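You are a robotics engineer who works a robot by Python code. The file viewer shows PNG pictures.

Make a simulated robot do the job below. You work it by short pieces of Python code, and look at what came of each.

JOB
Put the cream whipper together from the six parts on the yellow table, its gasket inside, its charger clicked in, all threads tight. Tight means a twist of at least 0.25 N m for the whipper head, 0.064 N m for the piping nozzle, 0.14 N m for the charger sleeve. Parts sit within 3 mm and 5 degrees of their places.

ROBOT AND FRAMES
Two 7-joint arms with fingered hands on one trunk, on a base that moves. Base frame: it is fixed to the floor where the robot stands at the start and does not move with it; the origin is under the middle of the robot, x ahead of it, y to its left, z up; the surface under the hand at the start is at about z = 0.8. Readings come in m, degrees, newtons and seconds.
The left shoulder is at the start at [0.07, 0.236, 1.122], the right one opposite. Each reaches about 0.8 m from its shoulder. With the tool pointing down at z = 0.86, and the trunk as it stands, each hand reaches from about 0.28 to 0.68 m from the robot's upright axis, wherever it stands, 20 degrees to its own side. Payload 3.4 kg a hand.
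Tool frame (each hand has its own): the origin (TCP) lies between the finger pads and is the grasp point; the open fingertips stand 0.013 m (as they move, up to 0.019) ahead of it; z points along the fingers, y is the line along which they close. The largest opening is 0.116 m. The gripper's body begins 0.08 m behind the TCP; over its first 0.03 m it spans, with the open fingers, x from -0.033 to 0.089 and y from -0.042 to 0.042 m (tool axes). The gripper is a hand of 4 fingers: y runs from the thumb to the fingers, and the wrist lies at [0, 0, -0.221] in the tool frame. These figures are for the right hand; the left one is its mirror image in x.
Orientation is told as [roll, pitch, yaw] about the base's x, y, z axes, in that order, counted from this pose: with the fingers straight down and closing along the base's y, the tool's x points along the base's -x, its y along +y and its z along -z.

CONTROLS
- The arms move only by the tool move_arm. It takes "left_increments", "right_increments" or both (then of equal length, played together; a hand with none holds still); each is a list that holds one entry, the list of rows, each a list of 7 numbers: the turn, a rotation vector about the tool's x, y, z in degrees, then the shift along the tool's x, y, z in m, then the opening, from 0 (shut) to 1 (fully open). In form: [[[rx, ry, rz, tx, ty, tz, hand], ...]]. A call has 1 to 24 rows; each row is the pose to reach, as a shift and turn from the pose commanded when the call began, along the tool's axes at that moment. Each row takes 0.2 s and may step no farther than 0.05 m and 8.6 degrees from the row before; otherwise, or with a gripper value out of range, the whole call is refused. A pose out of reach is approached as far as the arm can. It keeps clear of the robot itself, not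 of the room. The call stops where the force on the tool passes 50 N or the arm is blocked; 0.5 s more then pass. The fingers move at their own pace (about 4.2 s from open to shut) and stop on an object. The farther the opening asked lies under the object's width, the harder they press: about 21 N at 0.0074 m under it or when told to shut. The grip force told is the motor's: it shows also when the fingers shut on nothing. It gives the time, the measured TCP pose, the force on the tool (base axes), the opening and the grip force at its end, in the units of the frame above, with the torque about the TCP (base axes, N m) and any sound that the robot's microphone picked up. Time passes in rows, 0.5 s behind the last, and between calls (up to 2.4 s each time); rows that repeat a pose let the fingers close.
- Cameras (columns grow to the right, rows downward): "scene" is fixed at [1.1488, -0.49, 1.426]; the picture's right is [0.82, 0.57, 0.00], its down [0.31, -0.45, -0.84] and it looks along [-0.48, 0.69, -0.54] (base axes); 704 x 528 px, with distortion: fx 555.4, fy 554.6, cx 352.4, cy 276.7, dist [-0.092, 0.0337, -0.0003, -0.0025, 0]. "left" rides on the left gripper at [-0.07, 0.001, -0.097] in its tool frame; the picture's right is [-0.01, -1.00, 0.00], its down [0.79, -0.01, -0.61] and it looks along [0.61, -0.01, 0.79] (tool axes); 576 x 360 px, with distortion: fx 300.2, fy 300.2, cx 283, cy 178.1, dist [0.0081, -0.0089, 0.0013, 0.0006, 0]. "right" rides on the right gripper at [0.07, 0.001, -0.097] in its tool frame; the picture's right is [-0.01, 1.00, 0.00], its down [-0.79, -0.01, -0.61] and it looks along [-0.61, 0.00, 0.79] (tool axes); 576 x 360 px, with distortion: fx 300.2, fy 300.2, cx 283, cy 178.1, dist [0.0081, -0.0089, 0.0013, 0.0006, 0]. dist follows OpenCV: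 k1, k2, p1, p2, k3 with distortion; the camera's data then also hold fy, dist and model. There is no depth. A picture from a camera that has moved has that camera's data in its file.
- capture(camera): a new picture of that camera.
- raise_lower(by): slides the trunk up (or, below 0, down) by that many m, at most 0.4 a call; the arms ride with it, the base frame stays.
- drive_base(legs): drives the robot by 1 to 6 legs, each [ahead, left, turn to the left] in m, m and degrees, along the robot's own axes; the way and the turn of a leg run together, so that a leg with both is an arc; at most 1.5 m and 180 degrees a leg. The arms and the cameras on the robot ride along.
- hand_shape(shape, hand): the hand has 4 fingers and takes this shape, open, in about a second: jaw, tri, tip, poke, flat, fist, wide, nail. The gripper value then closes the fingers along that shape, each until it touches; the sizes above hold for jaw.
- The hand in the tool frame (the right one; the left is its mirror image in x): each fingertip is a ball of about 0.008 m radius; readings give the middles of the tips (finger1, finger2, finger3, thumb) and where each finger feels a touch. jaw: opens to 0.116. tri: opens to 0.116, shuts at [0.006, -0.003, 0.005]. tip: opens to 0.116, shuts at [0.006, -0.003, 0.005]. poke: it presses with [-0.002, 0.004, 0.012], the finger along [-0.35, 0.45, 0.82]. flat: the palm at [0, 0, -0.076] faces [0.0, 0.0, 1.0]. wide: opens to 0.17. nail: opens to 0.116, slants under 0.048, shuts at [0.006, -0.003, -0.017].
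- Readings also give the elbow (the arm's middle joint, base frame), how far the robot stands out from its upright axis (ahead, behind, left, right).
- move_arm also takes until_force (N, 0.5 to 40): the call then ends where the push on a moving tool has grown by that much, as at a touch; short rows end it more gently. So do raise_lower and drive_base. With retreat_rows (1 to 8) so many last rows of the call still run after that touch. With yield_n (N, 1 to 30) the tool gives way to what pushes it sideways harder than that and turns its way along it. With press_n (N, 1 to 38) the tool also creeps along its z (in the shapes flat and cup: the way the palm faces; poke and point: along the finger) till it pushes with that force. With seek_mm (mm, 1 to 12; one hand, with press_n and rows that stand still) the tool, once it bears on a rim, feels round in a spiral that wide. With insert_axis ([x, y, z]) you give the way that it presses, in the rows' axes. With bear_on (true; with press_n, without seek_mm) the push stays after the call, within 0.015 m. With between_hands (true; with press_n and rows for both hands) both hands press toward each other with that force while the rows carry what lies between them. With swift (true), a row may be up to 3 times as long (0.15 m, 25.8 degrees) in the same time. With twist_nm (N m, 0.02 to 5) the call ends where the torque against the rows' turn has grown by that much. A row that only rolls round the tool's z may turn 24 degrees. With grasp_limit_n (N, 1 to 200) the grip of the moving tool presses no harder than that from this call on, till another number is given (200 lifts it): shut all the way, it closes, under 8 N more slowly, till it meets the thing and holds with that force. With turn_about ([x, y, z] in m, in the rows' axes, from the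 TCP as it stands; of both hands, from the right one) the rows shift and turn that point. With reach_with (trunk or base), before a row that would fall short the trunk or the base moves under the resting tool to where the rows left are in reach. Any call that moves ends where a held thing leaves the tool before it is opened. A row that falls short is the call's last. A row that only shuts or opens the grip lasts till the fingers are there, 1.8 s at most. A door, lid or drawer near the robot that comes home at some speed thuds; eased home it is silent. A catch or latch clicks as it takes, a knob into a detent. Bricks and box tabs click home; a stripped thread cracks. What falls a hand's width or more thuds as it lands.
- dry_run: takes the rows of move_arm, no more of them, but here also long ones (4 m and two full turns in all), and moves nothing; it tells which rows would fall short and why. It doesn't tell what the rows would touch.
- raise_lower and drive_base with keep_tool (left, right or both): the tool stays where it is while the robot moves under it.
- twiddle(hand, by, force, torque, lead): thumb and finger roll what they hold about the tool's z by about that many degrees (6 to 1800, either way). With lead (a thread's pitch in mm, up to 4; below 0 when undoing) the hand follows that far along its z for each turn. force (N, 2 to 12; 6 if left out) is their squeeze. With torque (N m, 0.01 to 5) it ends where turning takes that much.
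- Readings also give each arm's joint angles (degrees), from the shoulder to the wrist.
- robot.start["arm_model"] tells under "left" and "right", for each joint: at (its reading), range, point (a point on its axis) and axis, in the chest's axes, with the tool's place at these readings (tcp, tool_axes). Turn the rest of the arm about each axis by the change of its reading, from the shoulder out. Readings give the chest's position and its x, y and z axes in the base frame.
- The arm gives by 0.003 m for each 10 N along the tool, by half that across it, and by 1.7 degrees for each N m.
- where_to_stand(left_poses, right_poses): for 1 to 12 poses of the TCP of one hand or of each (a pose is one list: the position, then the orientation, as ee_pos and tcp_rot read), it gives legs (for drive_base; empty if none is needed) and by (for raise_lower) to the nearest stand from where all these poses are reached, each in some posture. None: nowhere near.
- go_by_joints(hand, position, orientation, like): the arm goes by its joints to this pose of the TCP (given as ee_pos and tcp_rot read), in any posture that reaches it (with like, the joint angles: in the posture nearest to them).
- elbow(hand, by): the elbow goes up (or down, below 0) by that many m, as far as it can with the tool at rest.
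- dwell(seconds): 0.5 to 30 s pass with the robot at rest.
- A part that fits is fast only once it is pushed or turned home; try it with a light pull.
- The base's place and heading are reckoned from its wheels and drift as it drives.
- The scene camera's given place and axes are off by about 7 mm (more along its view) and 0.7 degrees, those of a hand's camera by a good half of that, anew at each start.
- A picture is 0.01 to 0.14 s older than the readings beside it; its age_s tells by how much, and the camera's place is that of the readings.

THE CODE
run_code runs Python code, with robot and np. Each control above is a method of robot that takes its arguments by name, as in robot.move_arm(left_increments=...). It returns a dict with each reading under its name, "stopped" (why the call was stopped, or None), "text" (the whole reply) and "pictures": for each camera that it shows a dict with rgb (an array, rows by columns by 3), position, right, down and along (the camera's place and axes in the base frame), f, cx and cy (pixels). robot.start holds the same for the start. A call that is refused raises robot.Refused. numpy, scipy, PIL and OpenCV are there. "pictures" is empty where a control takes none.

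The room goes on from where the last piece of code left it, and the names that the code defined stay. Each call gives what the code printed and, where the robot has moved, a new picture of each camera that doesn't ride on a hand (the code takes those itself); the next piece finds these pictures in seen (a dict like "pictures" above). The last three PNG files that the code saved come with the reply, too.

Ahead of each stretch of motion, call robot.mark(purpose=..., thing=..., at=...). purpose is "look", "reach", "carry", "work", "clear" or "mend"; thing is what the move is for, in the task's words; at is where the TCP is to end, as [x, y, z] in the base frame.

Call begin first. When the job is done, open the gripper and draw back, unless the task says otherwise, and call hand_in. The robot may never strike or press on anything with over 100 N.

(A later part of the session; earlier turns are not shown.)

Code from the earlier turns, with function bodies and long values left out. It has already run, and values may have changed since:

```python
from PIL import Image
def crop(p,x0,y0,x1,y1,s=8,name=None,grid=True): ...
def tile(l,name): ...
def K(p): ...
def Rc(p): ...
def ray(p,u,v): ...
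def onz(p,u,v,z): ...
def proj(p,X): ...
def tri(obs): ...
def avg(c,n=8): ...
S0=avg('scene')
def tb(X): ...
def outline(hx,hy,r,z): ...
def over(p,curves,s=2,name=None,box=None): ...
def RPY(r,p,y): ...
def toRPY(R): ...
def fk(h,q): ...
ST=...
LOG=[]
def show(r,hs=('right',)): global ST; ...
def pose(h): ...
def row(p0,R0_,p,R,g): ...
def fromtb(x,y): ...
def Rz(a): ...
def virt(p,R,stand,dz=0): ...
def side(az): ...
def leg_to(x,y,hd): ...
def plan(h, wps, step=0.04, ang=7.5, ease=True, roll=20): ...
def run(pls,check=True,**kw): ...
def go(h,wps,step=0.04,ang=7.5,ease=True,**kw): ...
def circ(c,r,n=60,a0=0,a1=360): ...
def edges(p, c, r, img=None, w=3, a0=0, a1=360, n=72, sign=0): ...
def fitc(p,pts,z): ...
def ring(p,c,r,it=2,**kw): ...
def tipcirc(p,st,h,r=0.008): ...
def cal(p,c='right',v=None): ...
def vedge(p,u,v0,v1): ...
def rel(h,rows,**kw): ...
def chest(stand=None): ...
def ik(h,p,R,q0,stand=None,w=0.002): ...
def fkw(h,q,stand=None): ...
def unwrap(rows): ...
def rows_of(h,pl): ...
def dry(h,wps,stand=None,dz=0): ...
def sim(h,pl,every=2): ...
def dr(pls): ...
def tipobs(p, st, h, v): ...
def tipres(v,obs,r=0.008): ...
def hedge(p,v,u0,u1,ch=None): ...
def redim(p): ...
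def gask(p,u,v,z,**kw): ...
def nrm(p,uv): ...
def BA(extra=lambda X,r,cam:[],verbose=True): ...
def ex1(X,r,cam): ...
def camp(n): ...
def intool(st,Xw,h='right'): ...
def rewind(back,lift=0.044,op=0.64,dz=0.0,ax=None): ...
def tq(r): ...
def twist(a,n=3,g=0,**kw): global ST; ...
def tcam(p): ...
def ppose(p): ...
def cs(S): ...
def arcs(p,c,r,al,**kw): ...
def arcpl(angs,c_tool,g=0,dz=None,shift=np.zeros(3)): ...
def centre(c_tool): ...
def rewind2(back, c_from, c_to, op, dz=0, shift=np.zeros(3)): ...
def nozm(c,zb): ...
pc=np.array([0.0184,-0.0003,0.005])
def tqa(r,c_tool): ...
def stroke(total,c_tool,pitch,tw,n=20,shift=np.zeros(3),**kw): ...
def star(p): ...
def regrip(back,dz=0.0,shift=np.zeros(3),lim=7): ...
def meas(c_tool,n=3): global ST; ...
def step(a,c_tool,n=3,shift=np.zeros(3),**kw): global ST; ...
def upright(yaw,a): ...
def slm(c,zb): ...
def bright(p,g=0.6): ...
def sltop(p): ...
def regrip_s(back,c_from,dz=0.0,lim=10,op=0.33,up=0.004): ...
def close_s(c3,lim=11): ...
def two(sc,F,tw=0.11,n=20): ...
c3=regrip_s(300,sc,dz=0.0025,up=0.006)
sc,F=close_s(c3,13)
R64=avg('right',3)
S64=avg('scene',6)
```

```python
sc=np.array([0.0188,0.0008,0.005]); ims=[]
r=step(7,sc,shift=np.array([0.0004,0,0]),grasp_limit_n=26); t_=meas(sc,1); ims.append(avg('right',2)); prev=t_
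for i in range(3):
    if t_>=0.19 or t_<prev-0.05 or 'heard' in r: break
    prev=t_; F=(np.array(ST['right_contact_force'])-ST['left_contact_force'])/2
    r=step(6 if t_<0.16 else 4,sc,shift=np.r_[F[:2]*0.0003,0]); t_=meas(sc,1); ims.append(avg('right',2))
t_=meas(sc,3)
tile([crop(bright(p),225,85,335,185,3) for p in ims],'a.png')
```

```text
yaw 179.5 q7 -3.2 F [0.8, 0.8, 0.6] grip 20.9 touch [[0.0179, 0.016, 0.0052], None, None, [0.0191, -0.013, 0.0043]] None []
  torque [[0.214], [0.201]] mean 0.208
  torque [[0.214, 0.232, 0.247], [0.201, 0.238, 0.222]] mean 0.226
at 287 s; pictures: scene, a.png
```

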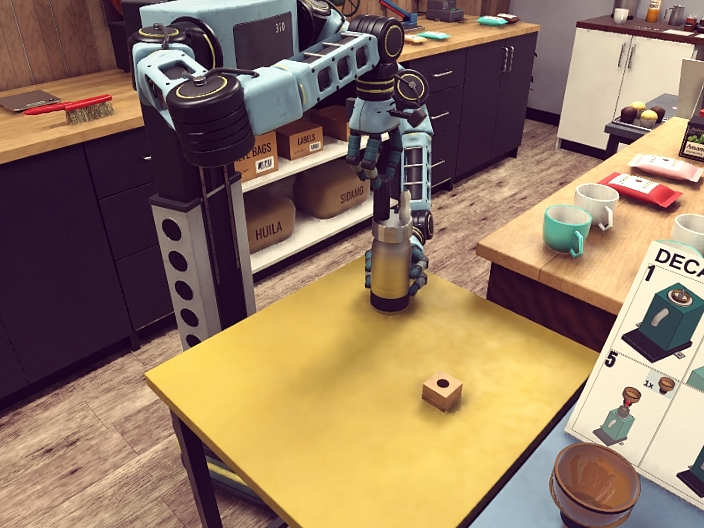

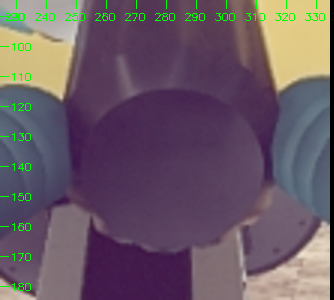

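```python
pr,Rr_=pose('right'); pl_,Rl_=pose('left')
robot.mark(purpose='clear',thing='cream whipper',at=[0.62,0.19,1.15])
r=run({'right':[(pr,Rr_,0.36)]})
pr,Rr_=pose('right'); pl_,Rl_=pose('left'); zl=Rl_[:,2]
R_pl=[(pr+d,Rr_,g_) for d,g_ in zip([[0,0,0.01],[0,0,0.026],[-0.002,-0.002,0.043],[-0.006,-0.007,0.058],[-0.012,-0.015,0.069],[-0.019,-0.024,0.077],[-0.026,-0.033,0.082],[-0.033,-0.041,0.085],[-0.039,-0.048,0.087],[-0.043,-0.053,0.088],[-0.045,-0.055,0.088]],np.linspace(0.38,0.8,11))]
L_pl=[(pl_-zl*d+[0,0,d*0.15],Rl_,g_) for d,g_ in zip([0,0,0,0,0.003,0.014,0.035,0.06,0.085,0.105,0.115],[0.75,0.8,0.85,0.9,0.9,0.95,1,1,1,1,1])]
r=run({'left':L_pl,'right':R_pl})
SF=avg('scene',8); RF=avg('right',4); LF=avg('left',4)
tile([over(bright(cs(SF),0.7),[],6,None,(345,160,440,325)),over(bright(cal(RF),0.8),[],3,None,(60,0,360,200))],'a.png'); over(LF,[],1,'b.png')
d=np.abs(SF['rgb'].astype(int)-S0['rgb']).max(2); Image.fromarray(np.clip(d*2,0,255).astype(np.uint8)).save('c.png')
print([(l.get('t'),l['heard']) for l in LOG if 'heard' in l])
```

```text
t 288.8 stopped: None {'left_mean force': [-0.49, 0.4, 0.18], 'left_touch': [[-0.019, 0.0381, 0.0036], [0.0188, 0.0373, 0.0042], [0.0185, -0.0364, 0.002], [-0.0179, -0.0365, 0.0018]], 'right_mean force': [0.01, 0.17, 0.38], "right joints allow a turn about the tool's z of": [170.0, -160.0]}
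  right ee_pos=[0.6663, 0.2482, 1.0631] tcp_rot=[0.1, 0.4, 179.2] contact_force=[0.3, 0.6, -0.2] ft_torque=[-0.01, 0.0, 0.01] finger_gap=0.0419 grip_force=0.1 joint angles=[83.4, 41.8, -75.7, 119.2, -90.1, 101.1, -2.9] elbow=[0.6128, -0.0485, 1.2245]
t 292.4 stopped: None {"left joints allow a turn about the tool's z of": [110.0, -250.0], "right joints allow a turn about the tool's z of": [180.0, -170.0]}
  left ee_pos=[0.6667, 0.366, 0.8783] tcp_rot=[93.8, -89.9, -166.5] contact_force=[0.6, -1.6, -0.4] ft_torque=[-0.01, 0.05, 0.04] finger_gap=0.116 grip_force=0.0 joint angles=[66.0, 32.0, -130.9, 79.0, -130.0, -56.2, -78.6] elbow=[0.4773, 0.7012, 1.1307]
  right ee_pos=[0.6223, 0.1943, 1.1514] tcp_rot=[0.1, 0.4, 179.2] contact_force=[0.0, 0.8, 0.8] ft_torque=[0.03, 0.01, -0.01] finger_gap=0.0918 grip_force=0.0 joint angles=[100.3, 53.9, -74.3, 128.5, -70.3, 104.7, -1.7] elbow=[0.5797, -0.0943, 1.2863]
[(206.4, 'snap')]
at 292 s; pictures: scene, a.png, b.png, c.png
```

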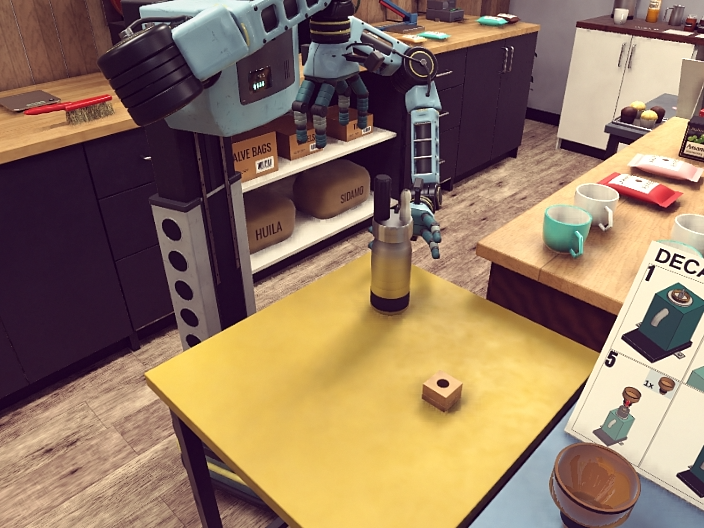

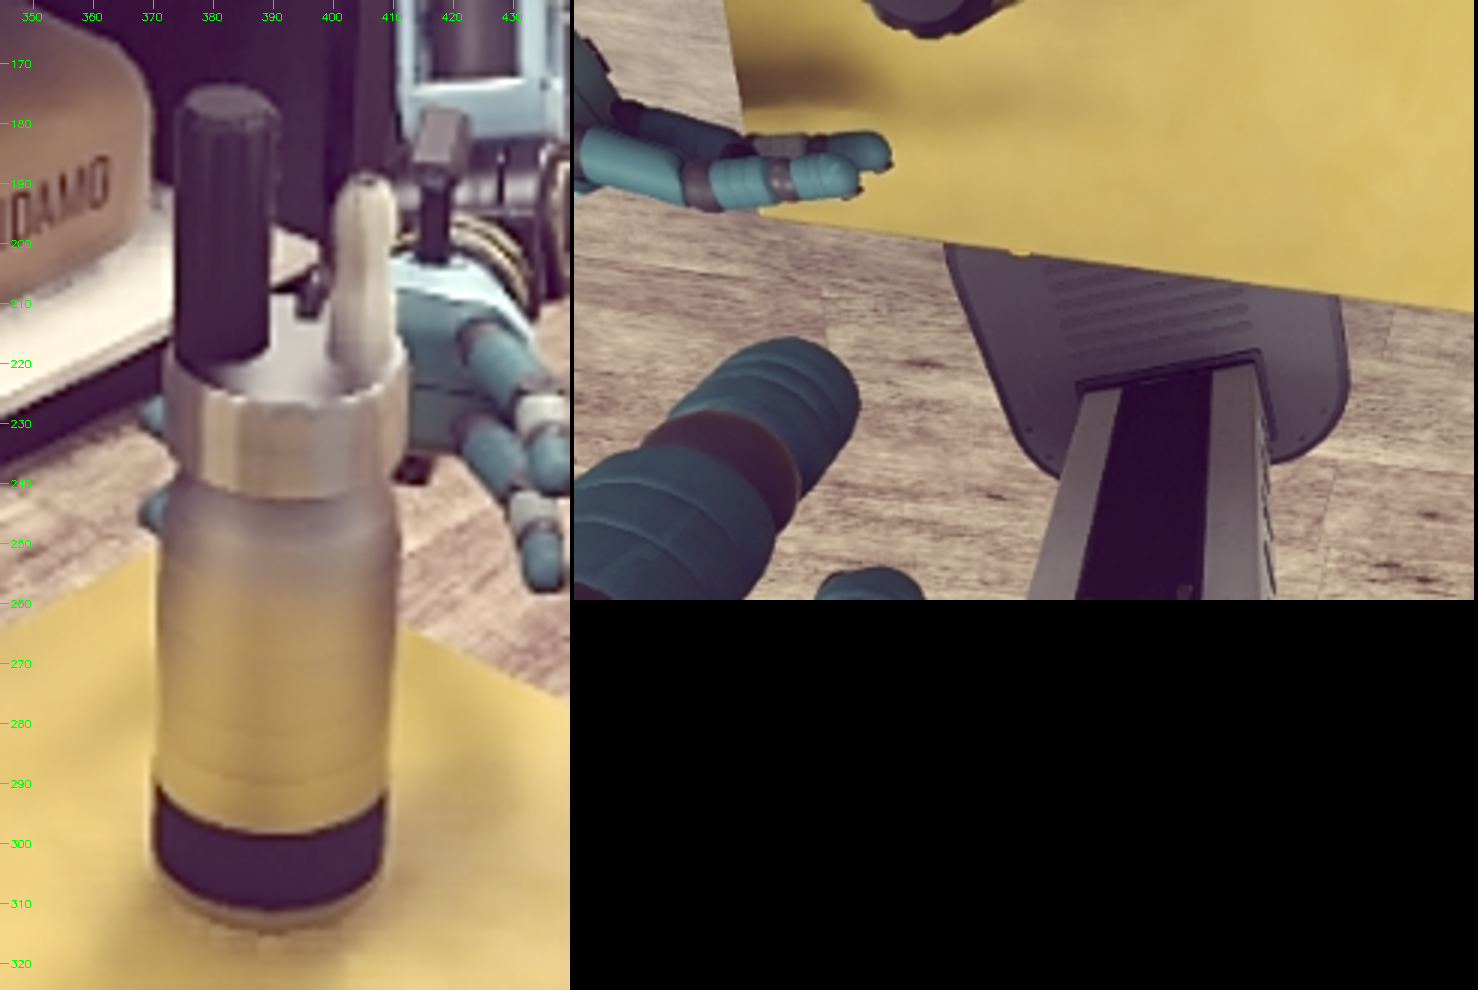

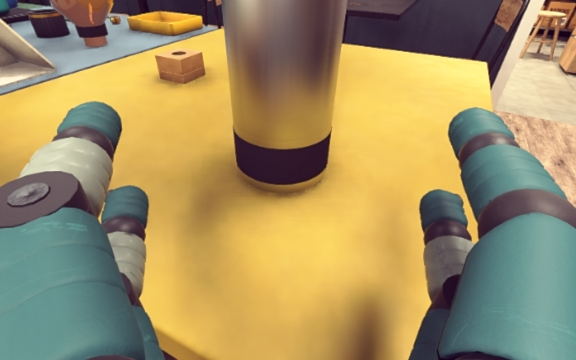

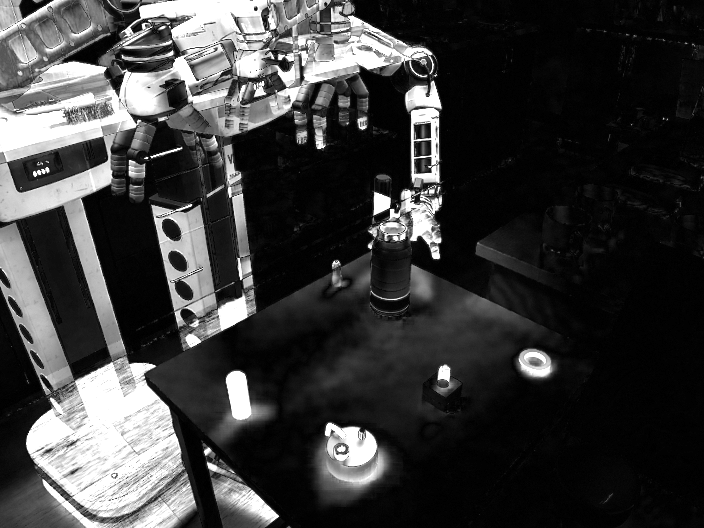

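Request:
hand_in()

```text
Handed in.
```

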